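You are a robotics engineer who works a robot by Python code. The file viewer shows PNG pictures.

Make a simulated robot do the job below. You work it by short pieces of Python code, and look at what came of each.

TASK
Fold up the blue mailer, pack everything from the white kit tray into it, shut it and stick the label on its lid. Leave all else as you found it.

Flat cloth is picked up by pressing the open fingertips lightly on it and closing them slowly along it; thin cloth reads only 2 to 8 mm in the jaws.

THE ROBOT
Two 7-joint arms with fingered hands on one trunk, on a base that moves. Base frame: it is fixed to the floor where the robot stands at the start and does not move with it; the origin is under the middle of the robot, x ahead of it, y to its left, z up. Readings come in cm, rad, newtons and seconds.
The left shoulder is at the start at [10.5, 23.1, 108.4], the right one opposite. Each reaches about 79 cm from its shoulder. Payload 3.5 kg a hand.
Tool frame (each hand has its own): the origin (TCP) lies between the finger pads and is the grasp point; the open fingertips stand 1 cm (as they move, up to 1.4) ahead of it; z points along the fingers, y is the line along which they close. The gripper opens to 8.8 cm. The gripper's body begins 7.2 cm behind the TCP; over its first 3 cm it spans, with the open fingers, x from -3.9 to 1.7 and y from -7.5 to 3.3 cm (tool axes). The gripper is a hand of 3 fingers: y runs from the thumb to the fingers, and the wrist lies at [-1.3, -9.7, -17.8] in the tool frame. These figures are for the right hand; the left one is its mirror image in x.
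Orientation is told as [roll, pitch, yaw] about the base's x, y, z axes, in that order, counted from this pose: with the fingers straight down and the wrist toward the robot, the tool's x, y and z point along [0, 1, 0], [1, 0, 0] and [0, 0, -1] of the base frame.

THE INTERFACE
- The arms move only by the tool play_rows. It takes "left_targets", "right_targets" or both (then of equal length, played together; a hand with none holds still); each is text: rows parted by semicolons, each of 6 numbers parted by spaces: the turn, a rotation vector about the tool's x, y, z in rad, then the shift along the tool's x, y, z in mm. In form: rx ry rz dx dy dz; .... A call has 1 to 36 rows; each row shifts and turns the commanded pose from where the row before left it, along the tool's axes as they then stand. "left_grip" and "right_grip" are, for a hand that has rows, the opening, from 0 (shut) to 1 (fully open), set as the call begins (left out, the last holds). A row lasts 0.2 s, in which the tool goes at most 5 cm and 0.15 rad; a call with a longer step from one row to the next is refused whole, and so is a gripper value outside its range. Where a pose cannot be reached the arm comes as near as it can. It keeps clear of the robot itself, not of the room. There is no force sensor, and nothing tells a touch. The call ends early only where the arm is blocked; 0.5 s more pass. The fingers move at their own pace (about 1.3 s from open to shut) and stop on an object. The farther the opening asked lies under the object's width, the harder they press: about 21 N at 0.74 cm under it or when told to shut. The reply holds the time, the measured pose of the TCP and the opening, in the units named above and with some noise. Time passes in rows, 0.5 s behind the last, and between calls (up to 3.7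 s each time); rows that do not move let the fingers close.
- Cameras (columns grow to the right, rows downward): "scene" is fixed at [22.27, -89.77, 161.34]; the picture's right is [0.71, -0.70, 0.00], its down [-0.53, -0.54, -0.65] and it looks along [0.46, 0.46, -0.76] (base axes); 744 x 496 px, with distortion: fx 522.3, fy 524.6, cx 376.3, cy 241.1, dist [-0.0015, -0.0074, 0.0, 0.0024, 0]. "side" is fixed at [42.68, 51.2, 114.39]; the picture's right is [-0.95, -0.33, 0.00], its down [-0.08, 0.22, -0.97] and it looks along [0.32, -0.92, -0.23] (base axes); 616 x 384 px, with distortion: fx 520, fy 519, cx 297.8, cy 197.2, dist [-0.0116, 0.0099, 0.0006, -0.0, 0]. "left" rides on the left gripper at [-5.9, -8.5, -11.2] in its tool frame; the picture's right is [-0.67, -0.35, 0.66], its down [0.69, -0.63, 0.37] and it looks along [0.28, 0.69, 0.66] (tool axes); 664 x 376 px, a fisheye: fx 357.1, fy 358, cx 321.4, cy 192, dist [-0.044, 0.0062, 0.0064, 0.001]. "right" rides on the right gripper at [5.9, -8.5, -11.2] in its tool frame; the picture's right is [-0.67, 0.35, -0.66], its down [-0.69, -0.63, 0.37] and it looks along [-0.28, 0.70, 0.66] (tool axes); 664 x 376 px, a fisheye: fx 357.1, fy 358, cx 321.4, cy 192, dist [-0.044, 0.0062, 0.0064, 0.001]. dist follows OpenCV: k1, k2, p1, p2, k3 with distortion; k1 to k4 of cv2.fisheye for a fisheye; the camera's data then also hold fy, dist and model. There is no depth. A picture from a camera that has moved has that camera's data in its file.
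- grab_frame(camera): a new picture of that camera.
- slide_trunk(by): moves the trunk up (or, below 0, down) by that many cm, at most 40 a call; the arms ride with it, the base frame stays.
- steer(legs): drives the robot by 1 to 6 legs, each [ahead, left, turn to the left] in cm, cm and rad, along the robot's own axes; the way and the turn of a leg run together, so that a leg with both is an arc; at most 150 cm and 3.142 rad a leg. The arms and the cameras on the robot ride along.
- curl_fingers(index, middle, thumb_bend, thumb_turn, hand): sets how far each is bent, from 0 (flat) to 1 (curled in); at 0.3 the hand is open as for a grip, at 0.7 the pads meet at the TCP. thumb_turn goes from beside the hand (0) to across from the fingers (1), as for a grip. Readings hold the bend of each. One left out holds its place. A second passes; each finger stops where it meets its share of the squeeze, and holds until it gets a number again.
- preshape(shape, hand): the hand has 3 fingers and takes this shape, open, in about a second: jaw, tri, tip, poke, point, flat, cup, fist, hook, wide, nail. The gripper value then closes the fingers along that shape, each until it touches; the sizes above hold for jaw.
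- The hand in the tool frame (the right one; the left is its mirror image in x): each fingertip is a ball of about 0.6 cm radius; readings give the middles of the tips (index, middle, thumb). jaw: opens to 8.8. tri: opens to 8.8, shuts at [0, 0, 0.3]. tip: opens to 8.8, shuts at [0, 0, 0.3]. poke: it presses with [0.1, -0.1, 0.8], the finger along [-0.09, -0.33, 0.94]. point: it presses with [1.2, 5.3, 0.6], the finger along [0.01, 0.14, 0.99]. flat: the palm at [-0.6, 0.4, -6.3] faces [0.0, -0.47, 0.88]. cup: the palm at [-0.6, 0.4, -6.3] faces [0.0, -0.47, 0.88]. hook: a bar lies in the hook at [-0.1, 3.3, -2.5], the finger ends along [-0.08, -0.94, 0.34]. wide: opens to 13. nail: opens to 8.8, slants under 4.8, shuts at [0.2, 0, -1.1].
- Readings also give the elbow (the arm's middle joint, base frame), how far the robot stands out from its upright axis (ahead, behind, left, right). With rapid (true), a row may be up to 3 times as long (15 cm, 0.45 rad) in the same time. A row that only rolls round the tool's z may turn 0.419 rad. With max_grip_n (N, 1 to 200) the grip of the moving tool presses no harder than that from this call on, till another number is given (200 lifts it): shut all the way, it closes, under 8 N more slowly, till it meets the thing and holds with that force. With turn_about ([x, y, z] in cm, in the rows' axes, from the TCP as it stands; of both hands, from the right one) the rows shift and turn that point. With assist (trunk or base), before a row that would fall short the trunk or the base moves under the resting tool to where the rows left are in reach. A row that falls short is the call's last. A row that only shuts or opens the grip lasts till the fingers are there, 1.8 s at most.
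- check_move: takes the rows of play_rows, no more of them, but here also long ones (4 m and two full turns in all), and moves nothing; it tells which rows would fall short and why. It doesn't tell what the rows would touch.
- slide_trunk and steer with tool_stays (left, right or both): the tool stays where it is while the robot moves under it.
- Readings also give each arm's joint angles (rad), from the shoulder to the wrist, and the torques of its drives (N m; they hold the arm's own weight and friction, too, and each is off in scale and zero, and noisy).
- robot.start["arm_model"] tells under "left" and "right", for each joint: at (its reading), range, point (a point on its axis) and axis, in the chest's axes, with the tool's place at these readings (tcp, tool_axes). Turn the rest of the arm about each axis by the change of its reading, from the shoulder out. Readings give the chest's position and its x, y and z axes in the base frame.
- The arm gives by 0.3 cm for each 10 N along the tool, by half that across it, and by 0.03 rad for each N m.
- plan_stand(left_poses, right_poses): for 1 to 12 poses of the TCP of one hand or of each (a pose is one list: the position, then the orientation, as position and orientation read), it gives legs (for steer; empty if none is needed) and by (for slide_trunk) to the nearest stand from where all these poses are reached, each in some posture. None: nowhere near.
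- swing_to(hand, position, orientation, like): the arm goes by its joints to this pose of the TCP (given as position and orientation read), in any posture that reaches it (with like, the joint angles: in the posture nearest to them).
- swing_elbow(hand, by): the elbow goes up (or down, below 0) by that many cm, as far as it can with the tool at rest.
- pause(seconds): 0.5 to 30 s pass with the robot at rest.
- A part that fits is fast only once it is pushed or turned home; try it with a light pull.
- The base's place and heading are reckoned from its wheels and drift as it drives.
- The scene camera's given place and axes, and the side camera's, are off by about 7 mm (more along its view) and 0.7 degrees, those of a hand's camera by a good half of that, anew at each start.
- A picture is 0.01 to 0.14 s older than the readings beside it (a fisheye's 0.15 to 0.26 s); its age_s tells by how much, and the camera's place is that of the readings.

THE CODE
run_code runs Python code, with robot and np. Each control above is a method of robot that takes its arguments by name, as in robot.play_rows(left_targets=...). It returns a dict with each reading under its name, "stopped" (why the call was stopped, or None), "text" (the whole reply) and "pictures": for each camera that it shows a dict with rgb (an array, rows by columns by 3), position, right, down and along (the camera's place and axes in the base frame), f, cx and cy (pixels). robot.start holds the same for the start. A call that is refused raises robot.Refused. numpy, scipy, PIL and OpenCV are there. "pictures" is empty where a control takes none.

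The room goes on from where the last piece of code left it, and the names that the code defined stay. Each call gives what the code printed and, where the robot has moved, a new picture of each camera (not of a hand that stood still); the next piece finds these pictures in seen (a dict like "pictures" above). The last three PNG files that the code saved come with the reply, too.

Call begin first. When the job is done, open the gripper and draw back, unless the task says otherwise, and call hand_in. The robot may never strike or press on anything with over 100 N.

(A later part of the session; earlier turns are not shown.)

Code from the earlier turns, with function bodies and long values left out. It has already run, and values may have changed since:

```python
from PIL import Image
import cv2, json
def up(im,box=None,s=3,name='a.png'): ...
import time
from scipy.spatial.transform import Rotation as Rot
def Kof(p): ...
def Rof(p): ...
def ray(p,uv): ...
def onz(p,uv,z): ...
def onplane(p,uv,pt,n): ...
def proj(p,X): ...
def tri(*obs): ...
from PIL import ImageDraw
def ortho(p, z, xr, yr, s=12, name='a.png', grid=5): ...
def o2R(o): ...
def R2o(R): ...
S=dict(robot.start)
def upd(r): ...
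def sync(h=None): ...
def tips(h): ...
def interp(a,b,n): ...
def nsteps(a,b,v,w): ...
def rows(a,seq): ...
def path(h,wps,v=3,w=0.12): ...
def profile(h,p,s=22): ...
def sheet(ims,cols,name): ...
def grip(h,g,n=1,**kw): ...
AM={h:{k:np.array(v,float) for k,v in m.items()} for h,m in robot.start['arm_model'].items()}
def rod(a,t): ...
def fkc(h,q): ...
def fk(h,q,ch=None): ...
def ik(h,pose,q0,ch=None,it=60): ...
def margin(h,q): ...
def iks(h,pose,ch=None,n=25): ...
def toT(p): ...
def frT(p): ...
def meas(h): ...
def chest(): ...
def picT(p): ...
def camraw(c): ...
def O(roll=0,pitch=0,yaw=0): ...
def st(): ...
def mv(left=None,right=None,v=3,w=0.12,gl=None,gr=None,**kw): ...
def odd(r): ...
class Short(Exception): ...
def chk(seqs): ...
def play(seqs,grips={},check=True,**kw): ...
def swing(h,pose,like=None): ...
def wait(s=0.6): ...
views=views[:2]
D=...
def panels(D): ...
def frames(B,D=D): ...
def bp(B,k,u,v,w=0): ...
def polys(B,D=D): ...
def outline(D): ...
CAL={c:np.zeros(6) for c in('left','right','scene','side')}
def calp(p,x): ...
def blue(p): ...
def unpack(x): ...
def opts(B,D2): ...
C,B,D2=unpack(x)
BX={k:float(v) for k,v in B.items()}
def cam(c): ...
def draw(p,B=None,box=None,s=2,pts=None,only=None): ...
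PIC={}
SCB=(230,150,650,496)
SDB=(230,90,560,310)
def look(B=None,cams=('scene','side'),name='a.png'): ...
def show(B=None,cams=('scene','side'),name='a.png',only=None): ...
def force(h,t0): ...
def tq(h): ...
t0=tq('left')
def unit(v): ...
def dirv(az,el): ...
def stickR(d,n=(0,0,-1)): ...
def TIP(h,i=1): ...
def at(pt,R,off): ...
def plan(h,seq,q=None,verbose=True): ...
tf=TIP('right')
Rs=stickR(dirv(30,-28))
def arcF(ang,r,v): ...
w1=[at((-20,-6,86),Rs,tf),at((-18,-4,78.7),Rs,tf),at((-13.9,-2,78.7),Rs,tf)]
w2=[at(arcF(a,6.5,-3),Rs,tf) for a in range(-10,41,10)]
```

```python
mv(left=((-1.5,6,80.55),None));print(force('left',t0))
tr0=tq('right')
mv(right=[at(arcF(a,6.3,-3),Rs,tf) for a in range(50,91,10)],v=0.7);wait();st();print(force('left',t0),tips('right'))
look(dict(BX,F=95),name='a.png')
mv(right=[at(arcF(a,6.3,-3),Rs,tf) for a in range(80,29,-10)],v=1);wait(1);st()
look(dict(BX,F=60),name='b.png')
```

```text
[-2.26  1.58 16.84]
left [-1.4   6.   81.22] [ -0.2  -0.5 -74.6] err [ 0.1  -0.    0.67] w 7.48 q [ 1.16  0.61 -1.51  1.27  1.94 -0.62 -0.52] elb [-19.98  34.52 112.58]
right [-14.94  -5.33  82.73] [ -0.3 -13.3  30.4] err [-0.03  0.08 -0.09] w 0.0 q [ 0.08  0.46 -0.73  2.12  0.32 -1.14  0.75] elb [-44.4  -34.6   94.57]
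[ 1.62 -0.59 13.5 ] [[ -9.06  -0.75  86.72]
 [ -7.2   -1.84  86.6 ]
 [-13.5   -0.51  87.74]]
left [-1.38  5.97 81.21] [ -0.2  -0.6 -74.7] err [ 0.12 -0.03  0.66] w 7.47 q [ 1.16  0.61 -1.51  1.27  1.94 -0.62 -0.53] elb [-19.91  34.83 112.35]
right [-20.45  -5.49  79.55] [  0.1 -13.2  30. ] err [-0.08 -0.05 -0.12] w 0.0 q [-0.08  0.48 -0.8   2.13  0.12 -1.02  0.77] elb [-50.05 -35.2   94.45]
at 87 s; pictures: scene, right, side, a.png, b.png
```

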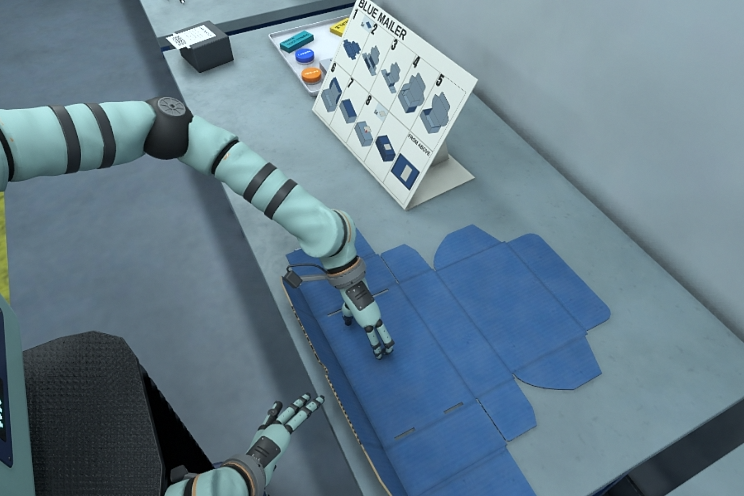

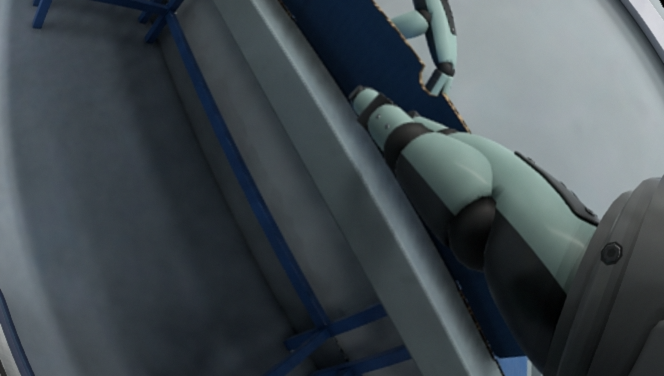

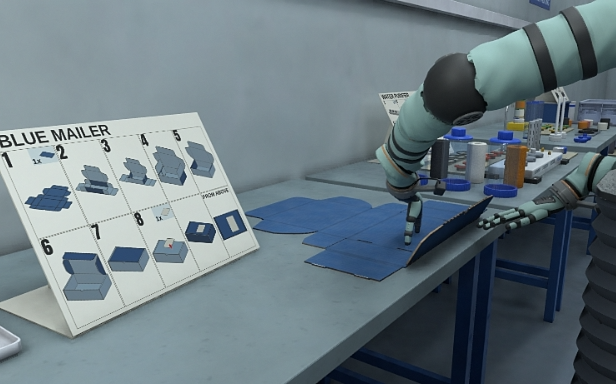

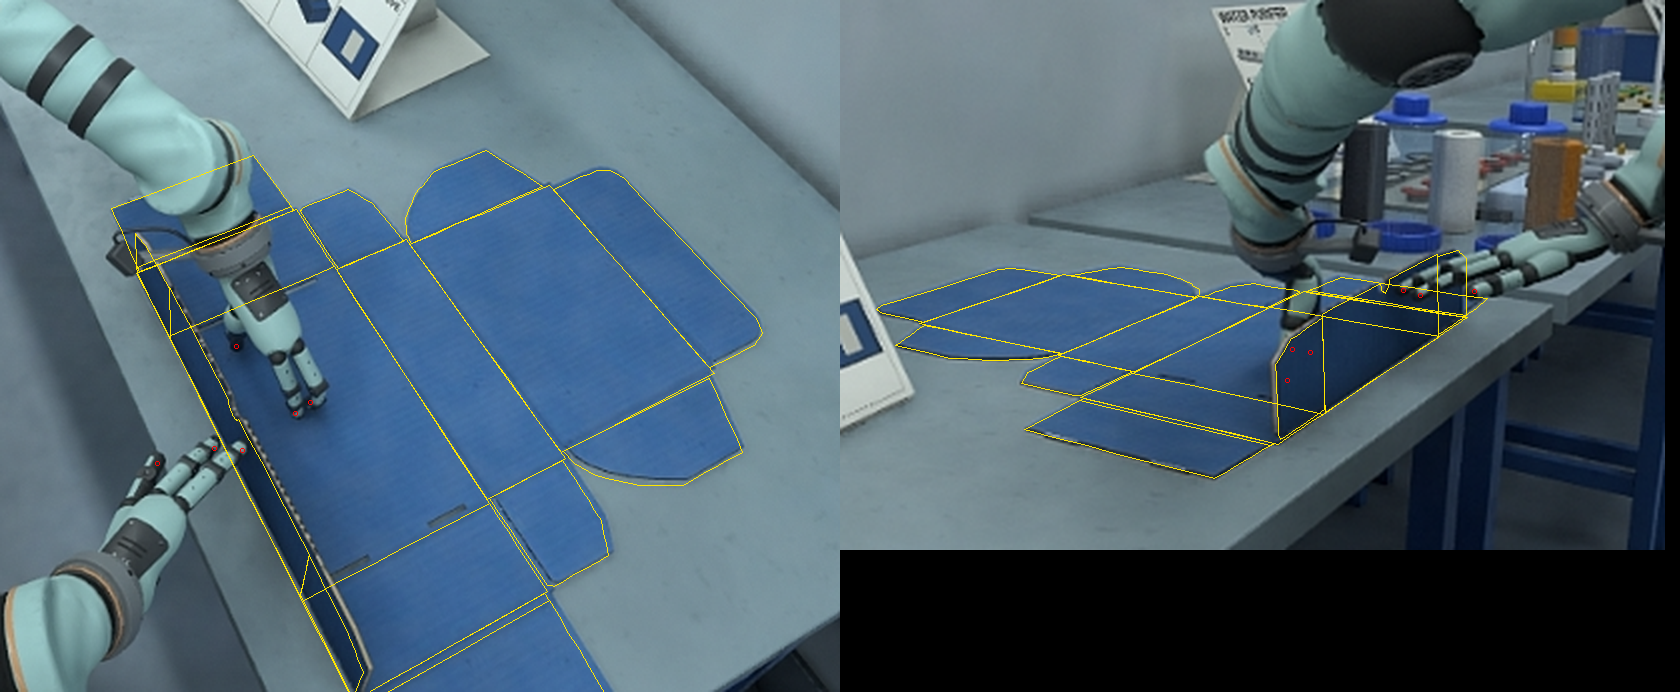

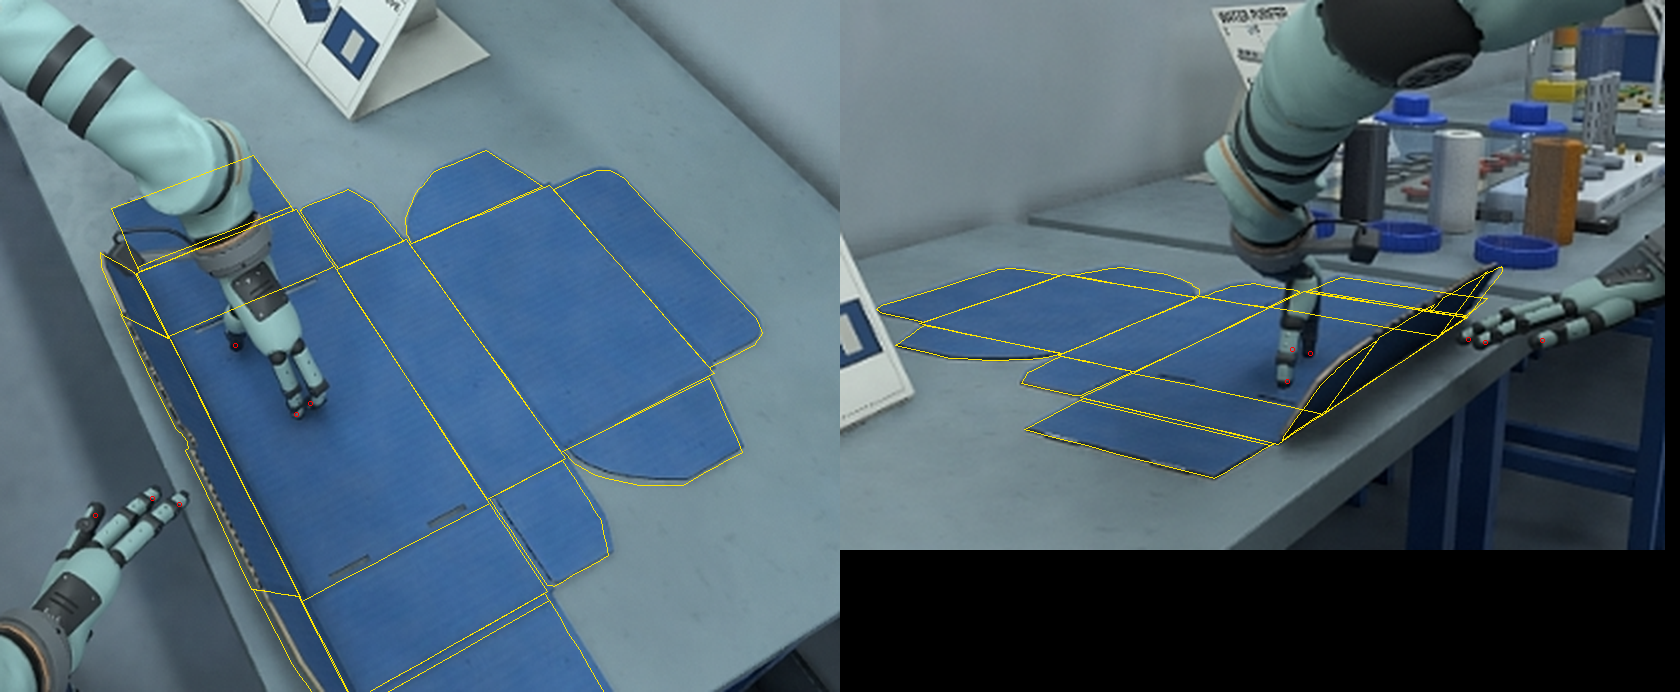

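```python
mv(right=[at((-22,-12,86),Rs,tf),((-14,-26,98),O(0,0,45))])
mv(left=((-1.5,6,80.85),None));print(force('left',t0))
mv(left=((-8.7,6,80.85),None),v=0.6);wait();st()
BX.update(u=BX['u']-7.1,F=63,yaw=1.2)
look(BX,('scene','side','left','right'))
```

```text
[ 0.79 -0.37  7.16]
left [-8.62  5.86 81.22] [ -0.1  -0.1 -74.9] err [ 0.08 -0.14  0.37] w 7.3 q [ 1.23  0.73 -1.72  1.63  1.47 -0.42 -0.03] elb [-20.28  37.5  115.14]
right [-13.96 -25.73  97.97] [ 0.2 -0.2 45. ] err [ 0.04  0.27 -0.03] w 0.0 q [ 0.34  1.55 -0.52  2.29  1.56 -0.86  0.33] elb [-40.56 -52.87 121.55]
at 95 s; pictures: scene, right, left, side, a.png
```

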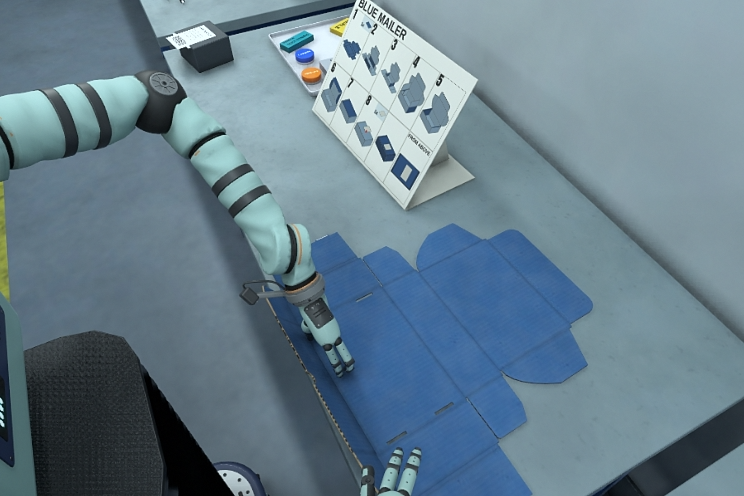

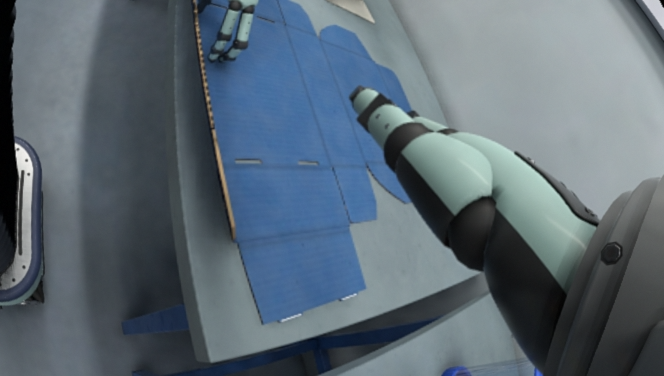

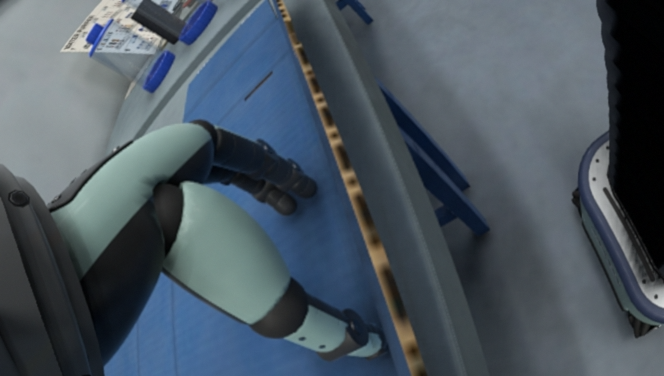

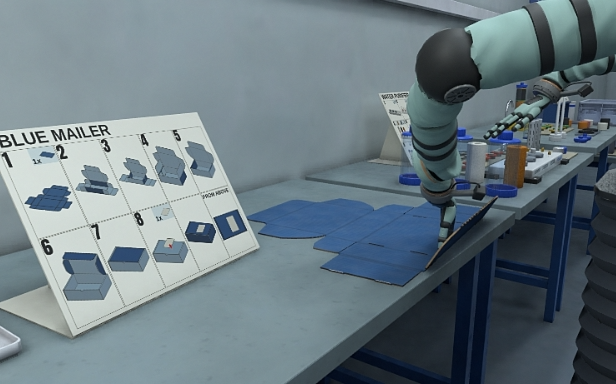

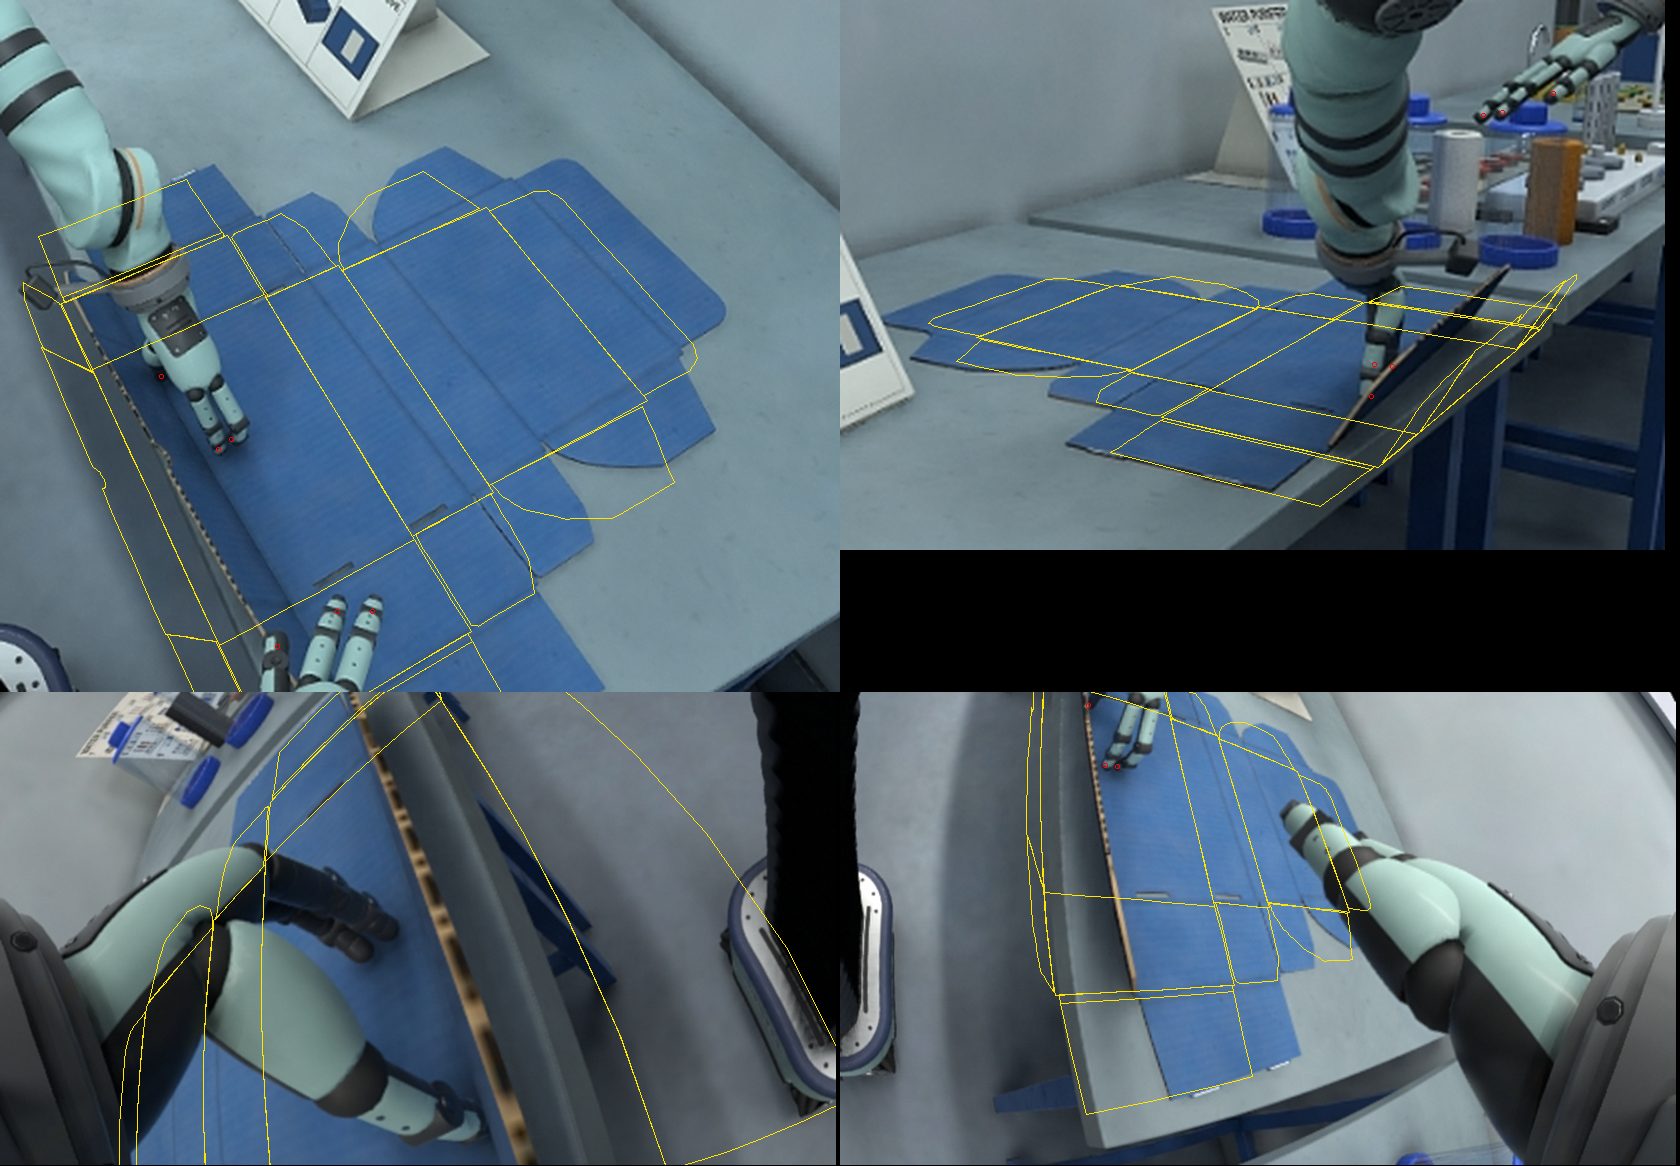

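```python
from scipy.optimize import minimize
def dense(B):
    out=[]
    for k,pl in polys(B).items():
        nx=np.roll(pl,-1,0);t=np.linspace(0,1,4,endpoint=False)[None,:,None]
        out.append((pl[:,None]*(1-t)+nx[:,None]*t).reshape(-1,3))
    return out
def render(p,ds):
    X=np.concatenate(ds);uv=np.clip(proj(p,X),-3000,3000);dep=(X-p['position'])@p['along'];m=np.zeros(np.asarray(p['rgb']).shape[:2],np.uint8);i=0
    for d in ds:
        if dep[i:i+len(d)].min()>-3: cv2.fillPoly(m,[np.round(uv[i:i+len(d)]*16).astype(np.int32)],255,cv2.LINE_AA,4)
        i+=len(d)
    return m
def fit(B,free,cams=('scene','side'),pics=None,occ=0.35,steps=None):
    pics=pics or [PIC[c] for c in cams];W=[]
    for p in pics:
        b=np.clip((blue(p)-.33)/.2,0,1);W.append((occ*(1-b)-b).astype(np.float32)/255*(1 if p['name'] in('scene','side') else .3))
    sc_=np.array([1 if k in('u','v','z') else 2 if k in('yaw','roll','pitch') else 8 for k in free],float);x0=np.array([B.get(k,0) for k in free],float)
    def cost(x):
        ds=dense({**B,**dict(zip(free,x))});return sum(float((render(p,ds)*w).sum()) for p,w in zip(pics,W))
    x=x0.copy();c=cost(x)
    for s in steps or [1,.5,.25,.12,.06]:
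        for rep in range(8):
            imp=False
            for i in range(len(x)):
                for sg in(1,-1):
                    y=x.copy();y[i]+=sg*s*sc_[i];cy=cost(y)
                    if cy<c-.05: x,c,imp=y,cy,True;break
            if not imp:break
    out={**B,**{k:round(float(v),2) for k,v in zip(free,x)}};print({k:out[k] for k in free});return out
t=time.time()
BX=fit(dict(BX,u=-2,yaw=5),['u','v','yaw','F'],('scene','side','right'));print(time.time()-t)
show(BX)
```

```text
{'u': -0.63, 'v': 1.32, 'yaw': 4.74, 'F': 61.56}
0.7336866855621338
at 95 s; pictures: a.png
```

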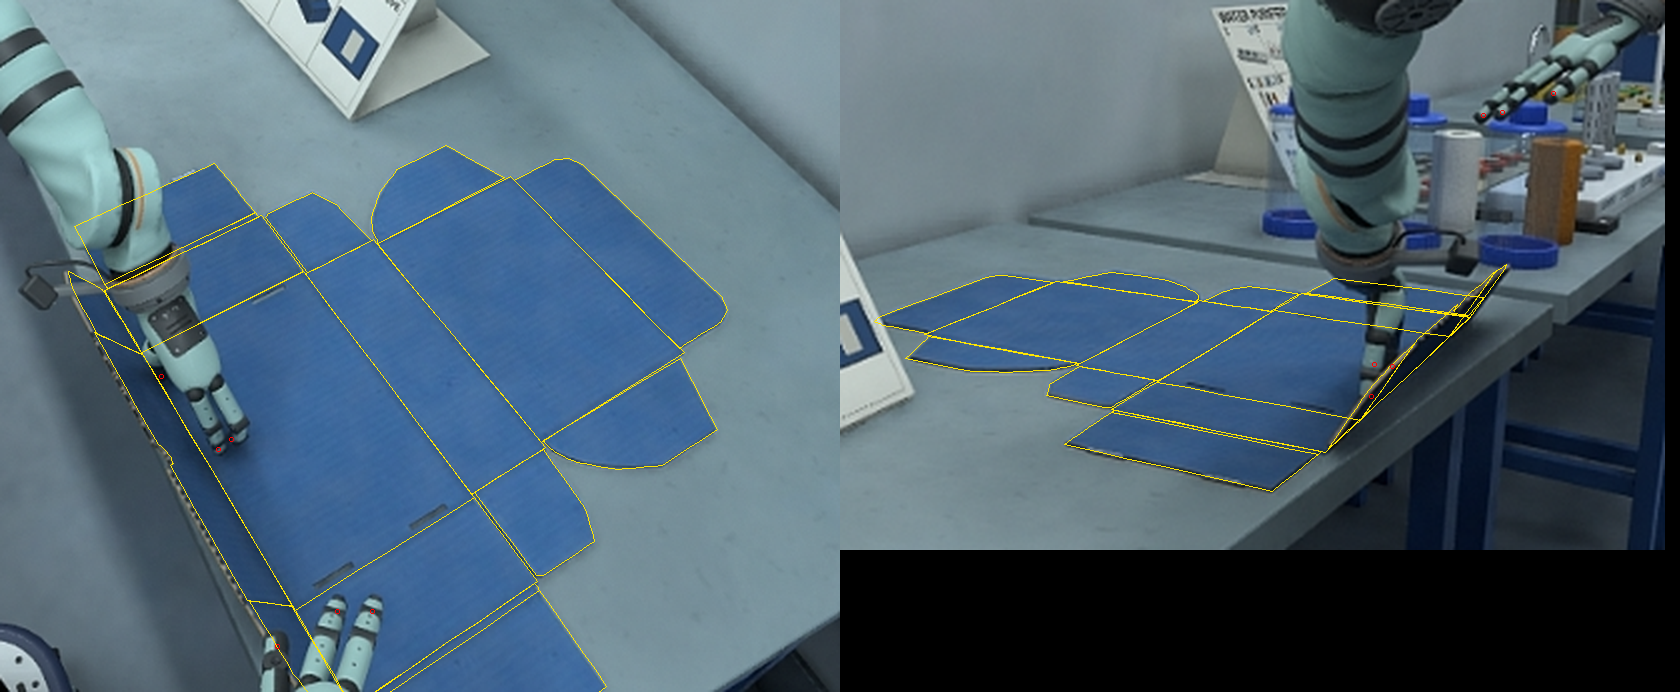

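```python
upd(robot.preshape(shape='jaw',hand='right'))
mv(left=((-8.7,6,81.6),None),right=[((-5.8,-7.5,92),O(0,0,75))],gr=0.85)
mv(right=((-5.8,-7.5,81.6),None),v=1.5)
mv(right=((-8.7,-7.5,81.6),None),v=0.6)
mv(left=((-13,6,81.6),None),right=((-13,-7.5,81.6),None),v=0.6)
mv(left=((-10,6,90),None),right=((-10,-9,92),None),v=2)
look();BX=fit(dict(BX,u=-5.5,yaw=0),['u','v','yaw','F']);show(BX)
```

```text
{'u': -5.75, 'v': 0.64, 'yaw': 0.36, 'F': 61.08}
at 106 s; pictures: scene, right, left, side, a.png
```

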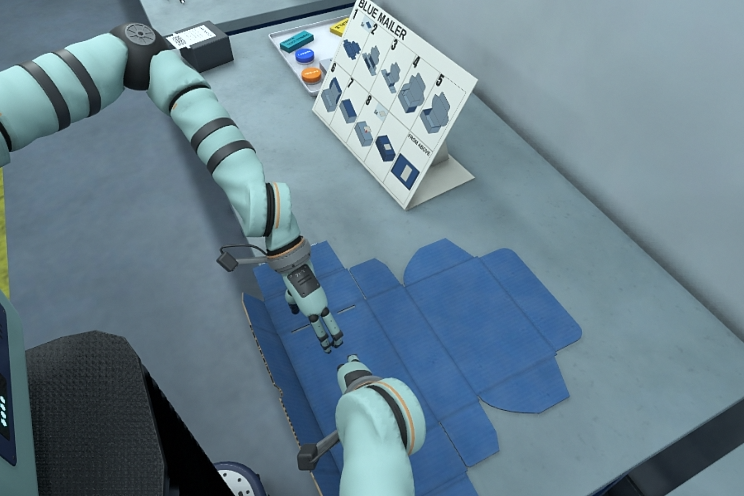

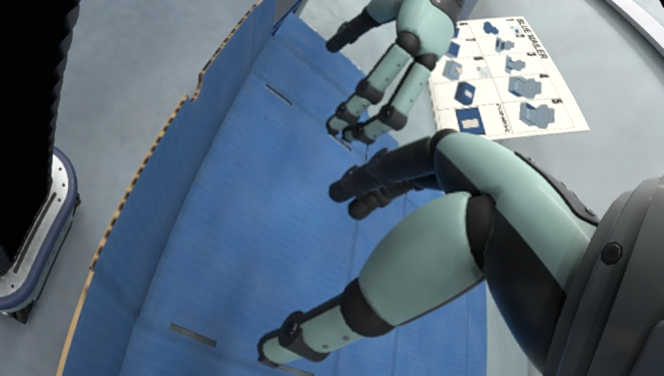

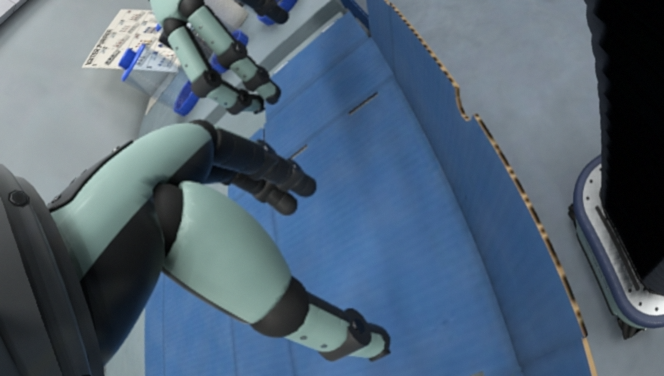

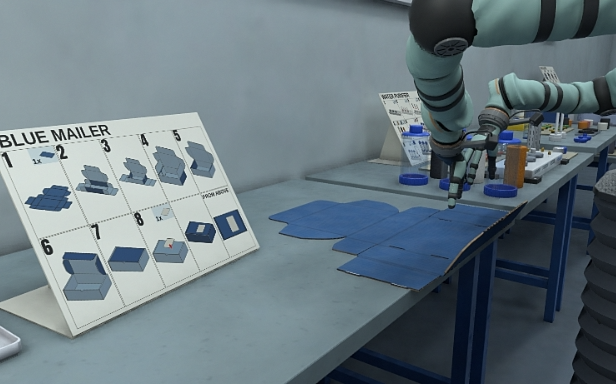

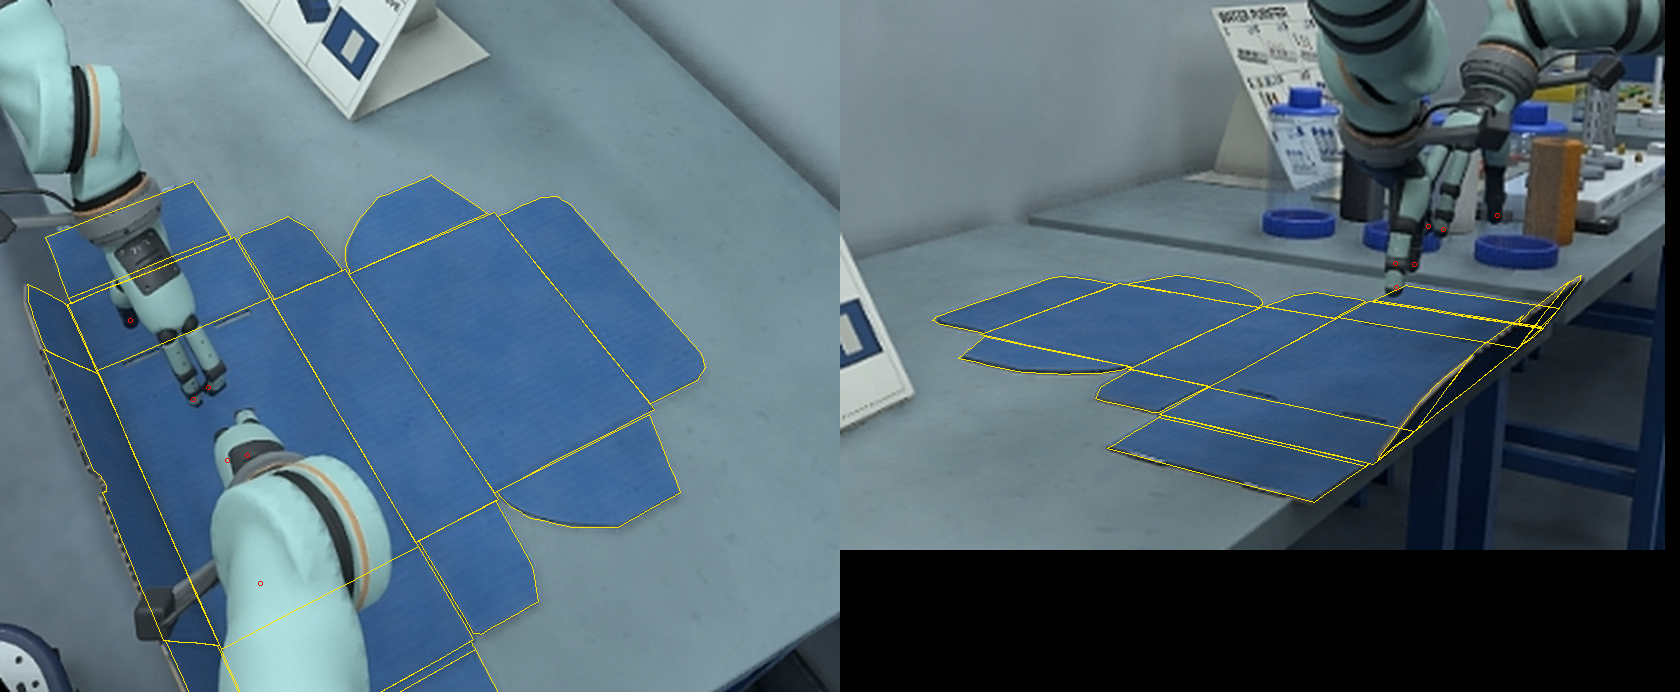

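```python
tfR=np.array([-0.86,8.96,-1.7]);tfL=tfR*[-1,1,1]
for az in [45,63,80]:
  for el in [-22,-28]:
    Ru=stickR(dirv(az,el),(0,0,1))
    s=iks('right',at((16,-18.5,80.7),Ru,tfR),n=16)
    print(az,el,[(q.round(2).tolist(),round(margin('right',q),2),fk('right',q)[2][3].round(0).tolist()) for q in s[:3]])
# neighbours on the next table
p=views[0]['right']
for nm,uv in [('jar mid ring',(452,185)),('jar near ring',(500,191)),('jar far ring',(413,180))]:
    print(nm,onz(PIC['side'],uv,81))
print(toT([96.12,-41.85,106.73]),toT([81.64,-38.86,80.49]),toT([90.25,2.63,80.68]))
```

```text
45 -22 [([1.03, 0.67, -1.74, 0.69, -1.95, -0.93, 0.87], np.float64(0.65), [-22.0, -35.0, 109.0]), ([1.07, 0.66, -1.86, 0.68, -1.83, -0.96, 0.86], np.float64(0.65), [-21.0, -35.0, 110.0]), ([0.67, 0.28, 0.2, 0.67, 2.02, -1.09, 1.67], np.float64(0.63), [-27.0, -29.0, 100.0])]
45 -28 [([0.68, 0.49, -0.38, 0.77, -1.21, 0.8, -1.86], np.float64(0.74), [-27.0, -34.0, 102.0]), ([0.71, 0.55, -0.55, 0.77, -0.96, 0.73, -1.92], np.float64(0.74), [-26.0, -35.0, 103.0]), ([0.99, 0.73, -1.5, 0.79, -2.39, -0.69, 0.97], np.float64(0.47), [-22.0, -37.0, 110.0])]
63 -22 []
63 -28 []
80 -22 []
80 -28 []
jar mid ring [ 10.47 -47.14  81.  ]
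jar near ring [ -3.55 -47.46  81.  ]
jar far ring [ 23.09 -47.04  81.  ]
[ 34.14  30.77 106.73] [19.44 29.19 80.49] [14.94 71.32 80.68]
at 106 s; pictures: none, as the robot has not moved
```

```python
mv(left=((-4,8,104),O(0,0,-75)),right=((-6,-24,110),O(0,0,45)))
r=upd(robot.slide_trunk(by=-9));sync();print(r['stopped'],chest())
upd(robot.preshape(shape='flat',hand='right'))
Ru=stickR(dirv(45,-24),(0,0,1))
tgt=at((12,-19,92),Ru,tfR)
q0=np.array(S['right_joint angles']);print(q0)
s=iks('right',at((13,-18,80.7),Ru,tfR),n=30)
for q in s[:14]: print(q,round(margin('right',q),2),fk('right',q)[2][3])
```

```text
None (array([-48.77,   0.75, 113.16]), array([[ 0.99, -0.01,  0.16],
       [ 0.01,  1.  ,  0.  ],
       [-0.16,  0.  ,  0.99]]))
[ 0.91  1.59 -0.56  2.16  2.01 -1.17  0.4 ]
[ 0.49  0.66 -0.23  1.47 -1.57  0.68 -1.26] 1.04 [-31.28 -39.46  90.68]
[ 0.49  0.69 -0.26  1.47 -1.52  0.65 -1.26] 1.04 [-31.16 -40.    91.15]
[ 0.53  0.79 -0.4   1.47 -1.31  0.53 -1.29] 1.04 [-30.56 -41.88  93.17]
[ 0.6   0.9  -0.59  1.48 -0.95  0.39 -1.45] 1.04 [-29.5  -43.81  96.06]
[ 0.47  0.57 -0.12  1.47  1.84 -0.8   2.29] 0.71 [-31.59 -37.51  89.19]
[ 0.83  1.09 -1.05  1.49  0.3   0.3  -2.4 ] 0.6 [-26.52 -45.69 102.36]
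[ 0.96  1.13 -1.26  1.49 -2.26 -0.37  0.59] 0.6 [-25.19 -45.7  104.77]
[ 0.55  0.08  0.47  1.47 -2.41  1.41 -1.58] 0.46 [-30.11 -25.    85.84]
[ 0.58  0.03  0.55  1.48  1.51 -1.49  2.36] 0.43 [-29.58 -23.34  86.04]
[ 0.7  -0.12  0.8   1.48  1.42 -1.7   2.34] 0.28 [-27.66 -18.94  87.44]
[ 1.62  1.01 -2.34  1.48 -1.24 -0.98  0.41] 0.23 [-17.67 -39.62 114.9 ]
[ 0.99  1.14 -1.31  1.49  0.77  0.39 -2.8 ] 0.2 [-24.81 -45.62 105.38]
[ 0.66  0.97 -0.73  1.48  2.69 -0.32  1.63] 0.17 [-28.65 -44.72  98.04]
[ 1.7  -0.03  2.5   1.48  0.43 -2.17  1.58] 0.06 [-14.08 -13.97 108.78]
at 111 s; pictures: scene, right, left, side
```

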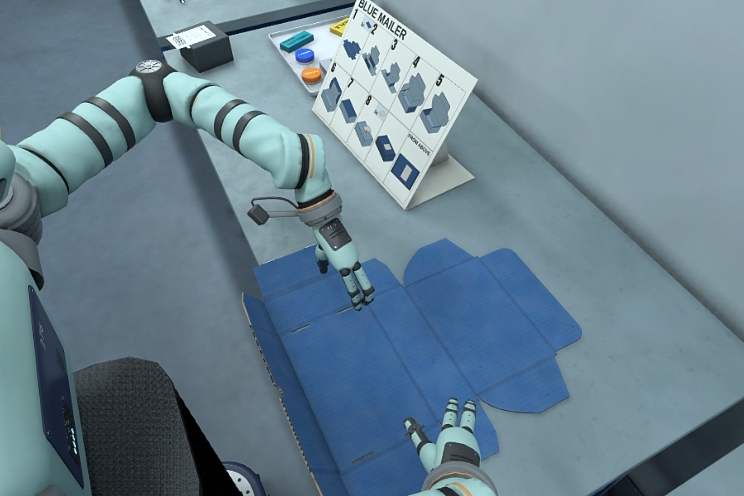

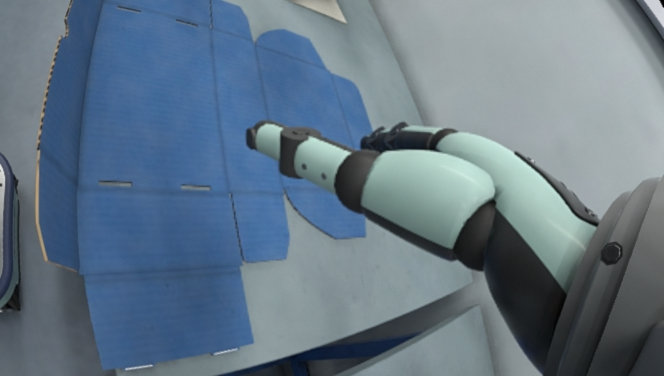

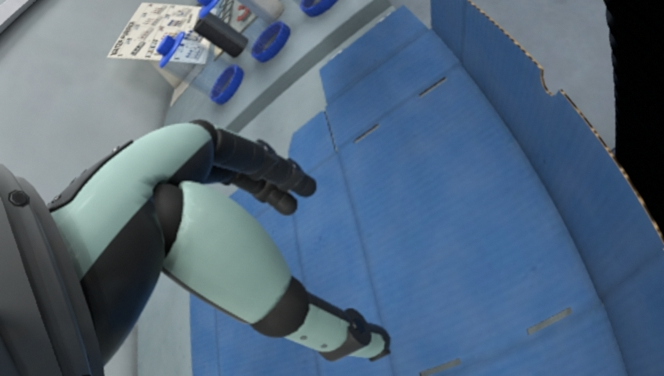

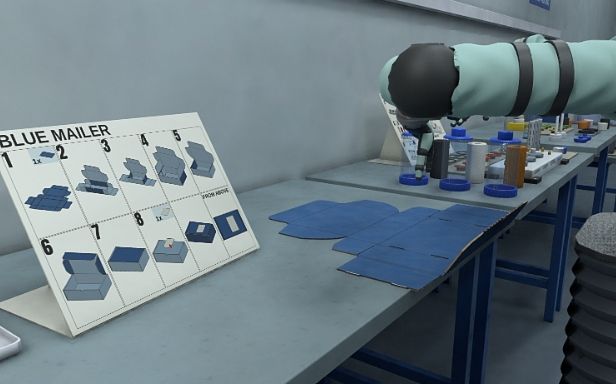

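```python
print(S['right_fingertips'],S['right_bend'])
def stk(az,el,roll):
    # roll 0: palm down; +90: palm faces left of the pointing direction; 180: palm up
    d=dirv(az,el);dn=unit(np.array([0,0,-1.])+d[2]*d) if abs(el)<89.9 else -dirv(az,0);lf=dirv(az+90,0);a=np.radians(roll)
    return stickR(d,dn*np.cos(a)+lf*np.sin(a))
w=[at((8,-19,97),stk(45,-30,a),tfR) for a in(0,60,120,180)]+[at((11.5,-19.3,85),stk(45,-24,180),tfR)]
plan('right',path('right',w))
mv(right=w)
mv(left=((0.3,4,84),O(0,0,-85)));mv(left=((0.3,4,82),None),v=1);wait();t0=tq('left')
mv(left=((0.3,4,80.7),None),v=0.5);print(force('left',t0));st()
print(S['right_fingertips'],tips('right'))
look(BX,('scene','side','left','right'))
```

```text
[[1.01, 7.74, -1.61], [-0.88, 8.47, -1.13], [4.13, 4.35, -3.78]] [0.02, 0.04, 0.33, 0.08]
right ok margin 0.41 lowest elbow/wrist 95.1 [ 0.6   1.07 -0.62  1.63  2.4  -0.32  1.98]
[ 2.8   1.01 14.54]
left [ 0.51  3.77 81.01] [ -0.1  -0.8 -84.7] err [ 0.21 -0.23  0.31] w 7.38 q [ 1.22  0.68 -1.18  1.45  1.91 -1.03 -0.38] elb [-17.23  35.77 103.63]
right [ 10.54 -21.44  93.8 ] [179.3  65.2  44.2] err [ 0.01  0.04 -0.04] w 0.0 q [ 0.6   1.06 -0.61  1.64  2.35 -0.31  2.02] elb [-30.59 -46.84  99.75]
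[[1.01, 7.74, -1.61], [-0.96, 8.89, -1.59], [3.34, 4.72, -3.88]] [[ 12.54 -20.93  86.1 ]
 [ 11.51 -19.18  85.06]
 [ 11.82 -24.92  87.91]]
at 123 s; pictures: scene, right, left, side, a.png
```

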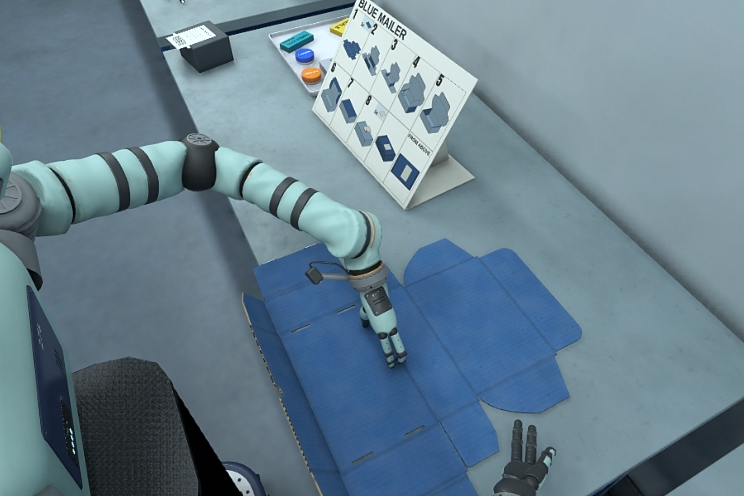

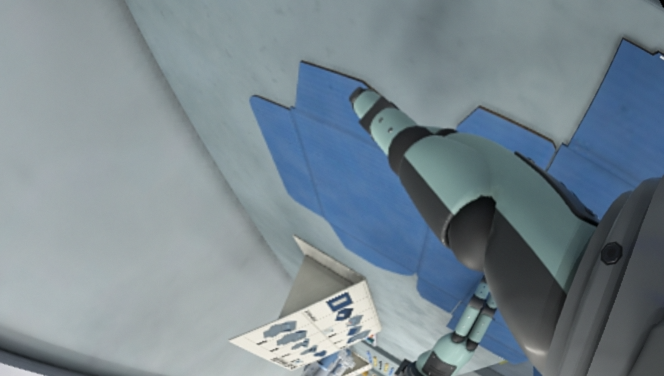

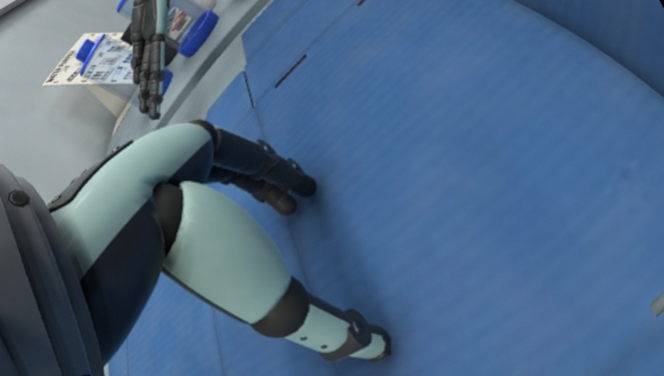

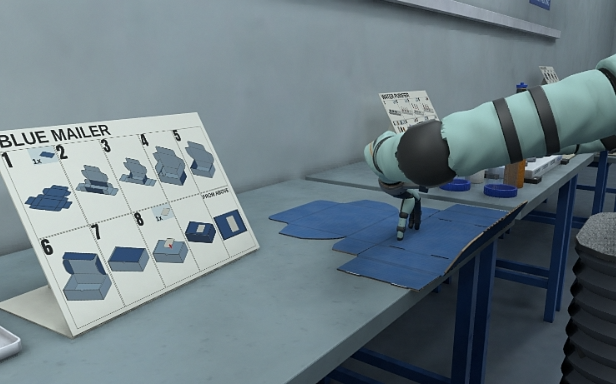

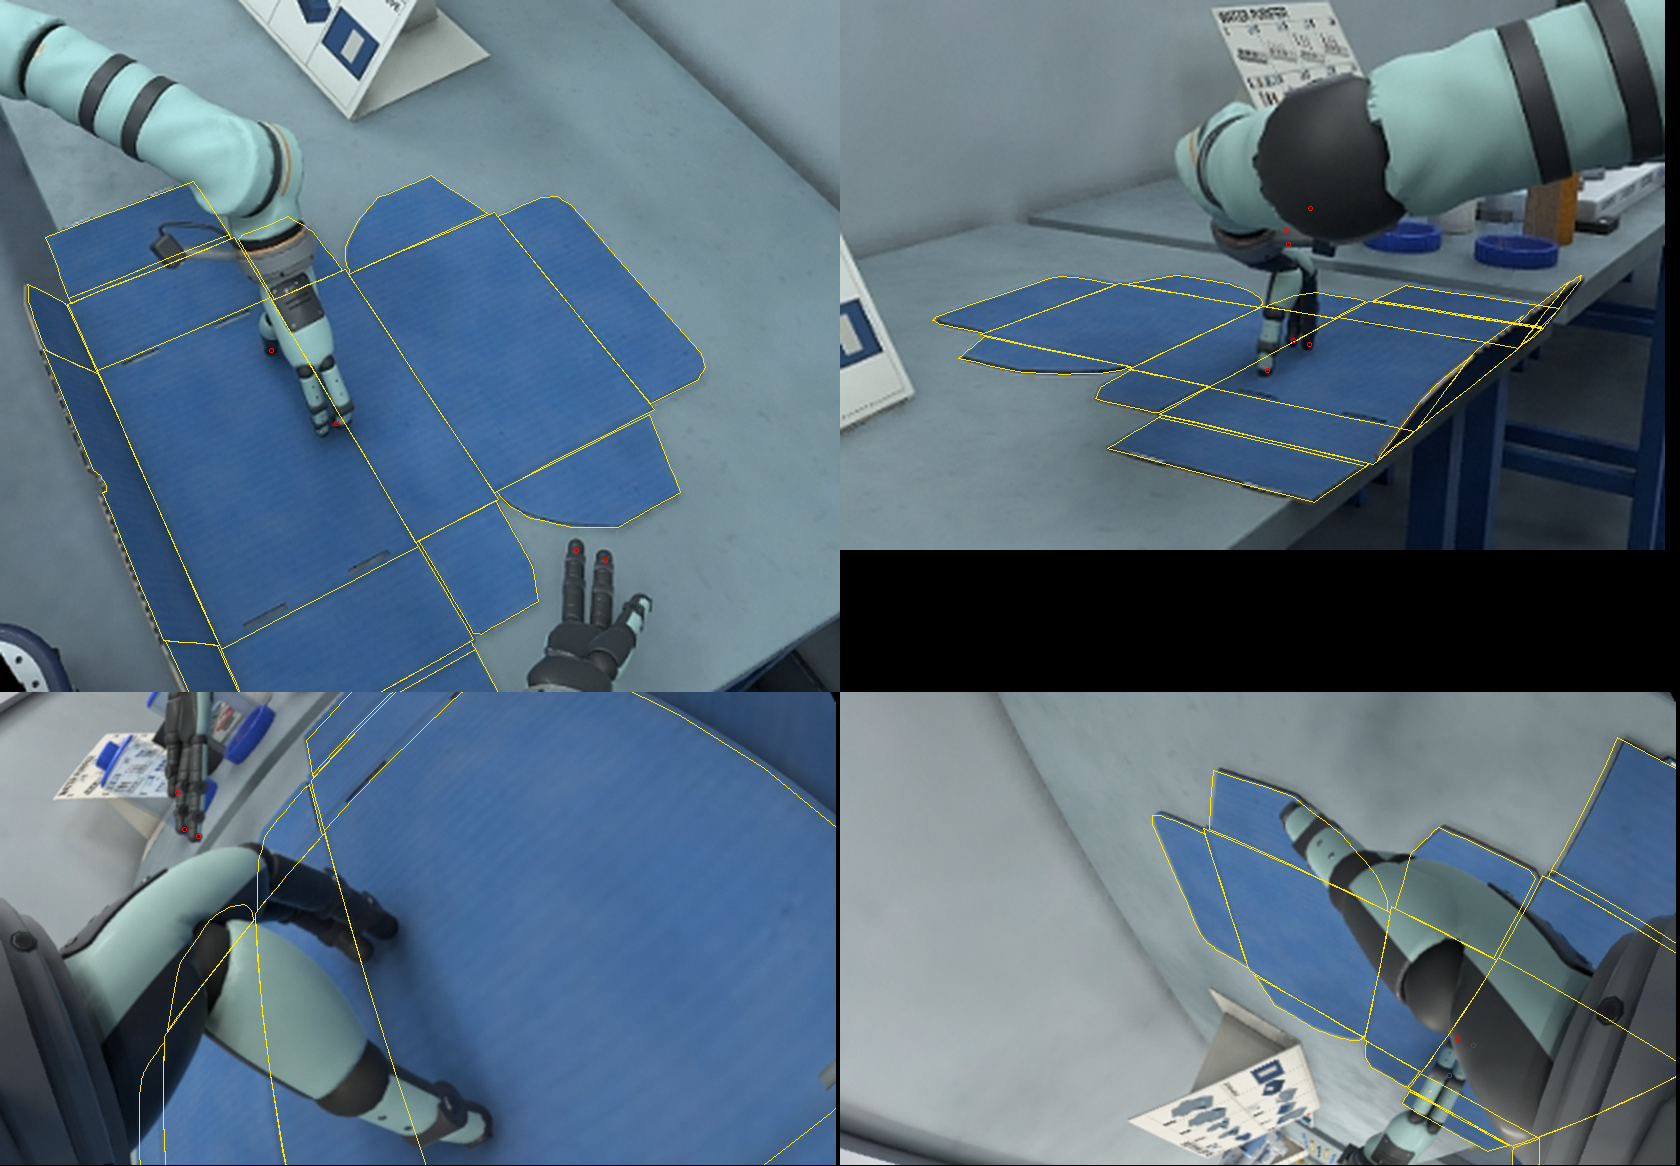

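```python
Ru=stk(45,-25,180);tf=TIP('right')
mv(right=at((12.3,-18.5,81.6),Ru,tf),v=1);wait();tr0=tq('right')
for z in [81,80.7,80.5,80.3]:
    mv(right=at((12.3,-18.5,z),Ru,tf));print(z,tips('right')[1],TIP('right'),force('right',tr0))
for s in [1,1.5,2,2.5,3]:
    mv(right=at((12.3+s*.707,-18.5+s*.707,80.35),Ru,tf));print(s,tips('right')[1],TIP('right'),force('right',tr0))
look(BX);draw(PIC['scene'],None,(440,340,600,470),6).save('a.png')
```

```text
81 [ 12.32 -18.71  80.8 ] [-0.96  8.89 -1.59] [-4.57 -1.52  1.94]
80.7 [ 12.33 -18.59  80.66] [-0.96  8.89 -1.59] [-1.58 -0.29  0.63]
80.5 [ 12.18 -18.56  80.61] [-0.96  8.8  -1.57] [-6.66 -2.62  4.27]
80.3 [ 12.39 -18.64  80.47] [-0.87  8.77 -1.37] [-4.46 -2.14  4.68]
1 [ 13.02 -17.87  80.46] [-0.93  8.67 -1.53] [-7.52 -3.54  5.7 ]
1.5 [ 13.61 -17.67  80.49] [-0.76  8.84 -1.54] [-10.36  -5.59   7.89]
2 [ 13.73 -17.15  80.54] [-0.94  8.85 -1.45] [-7.91 -4.79  7.31]
2.5 [ 13.94 -16.89  80.76] [-0.98  8.82 -1.62] [-11.38  -6.57  10.23]
3 [ 14.33 -16.7   80.61] [-0.98  8.82 -1.62] [-14.58  -8.86  12.28]
at 132 s; pictures: scene, right, left, side, a.png
```

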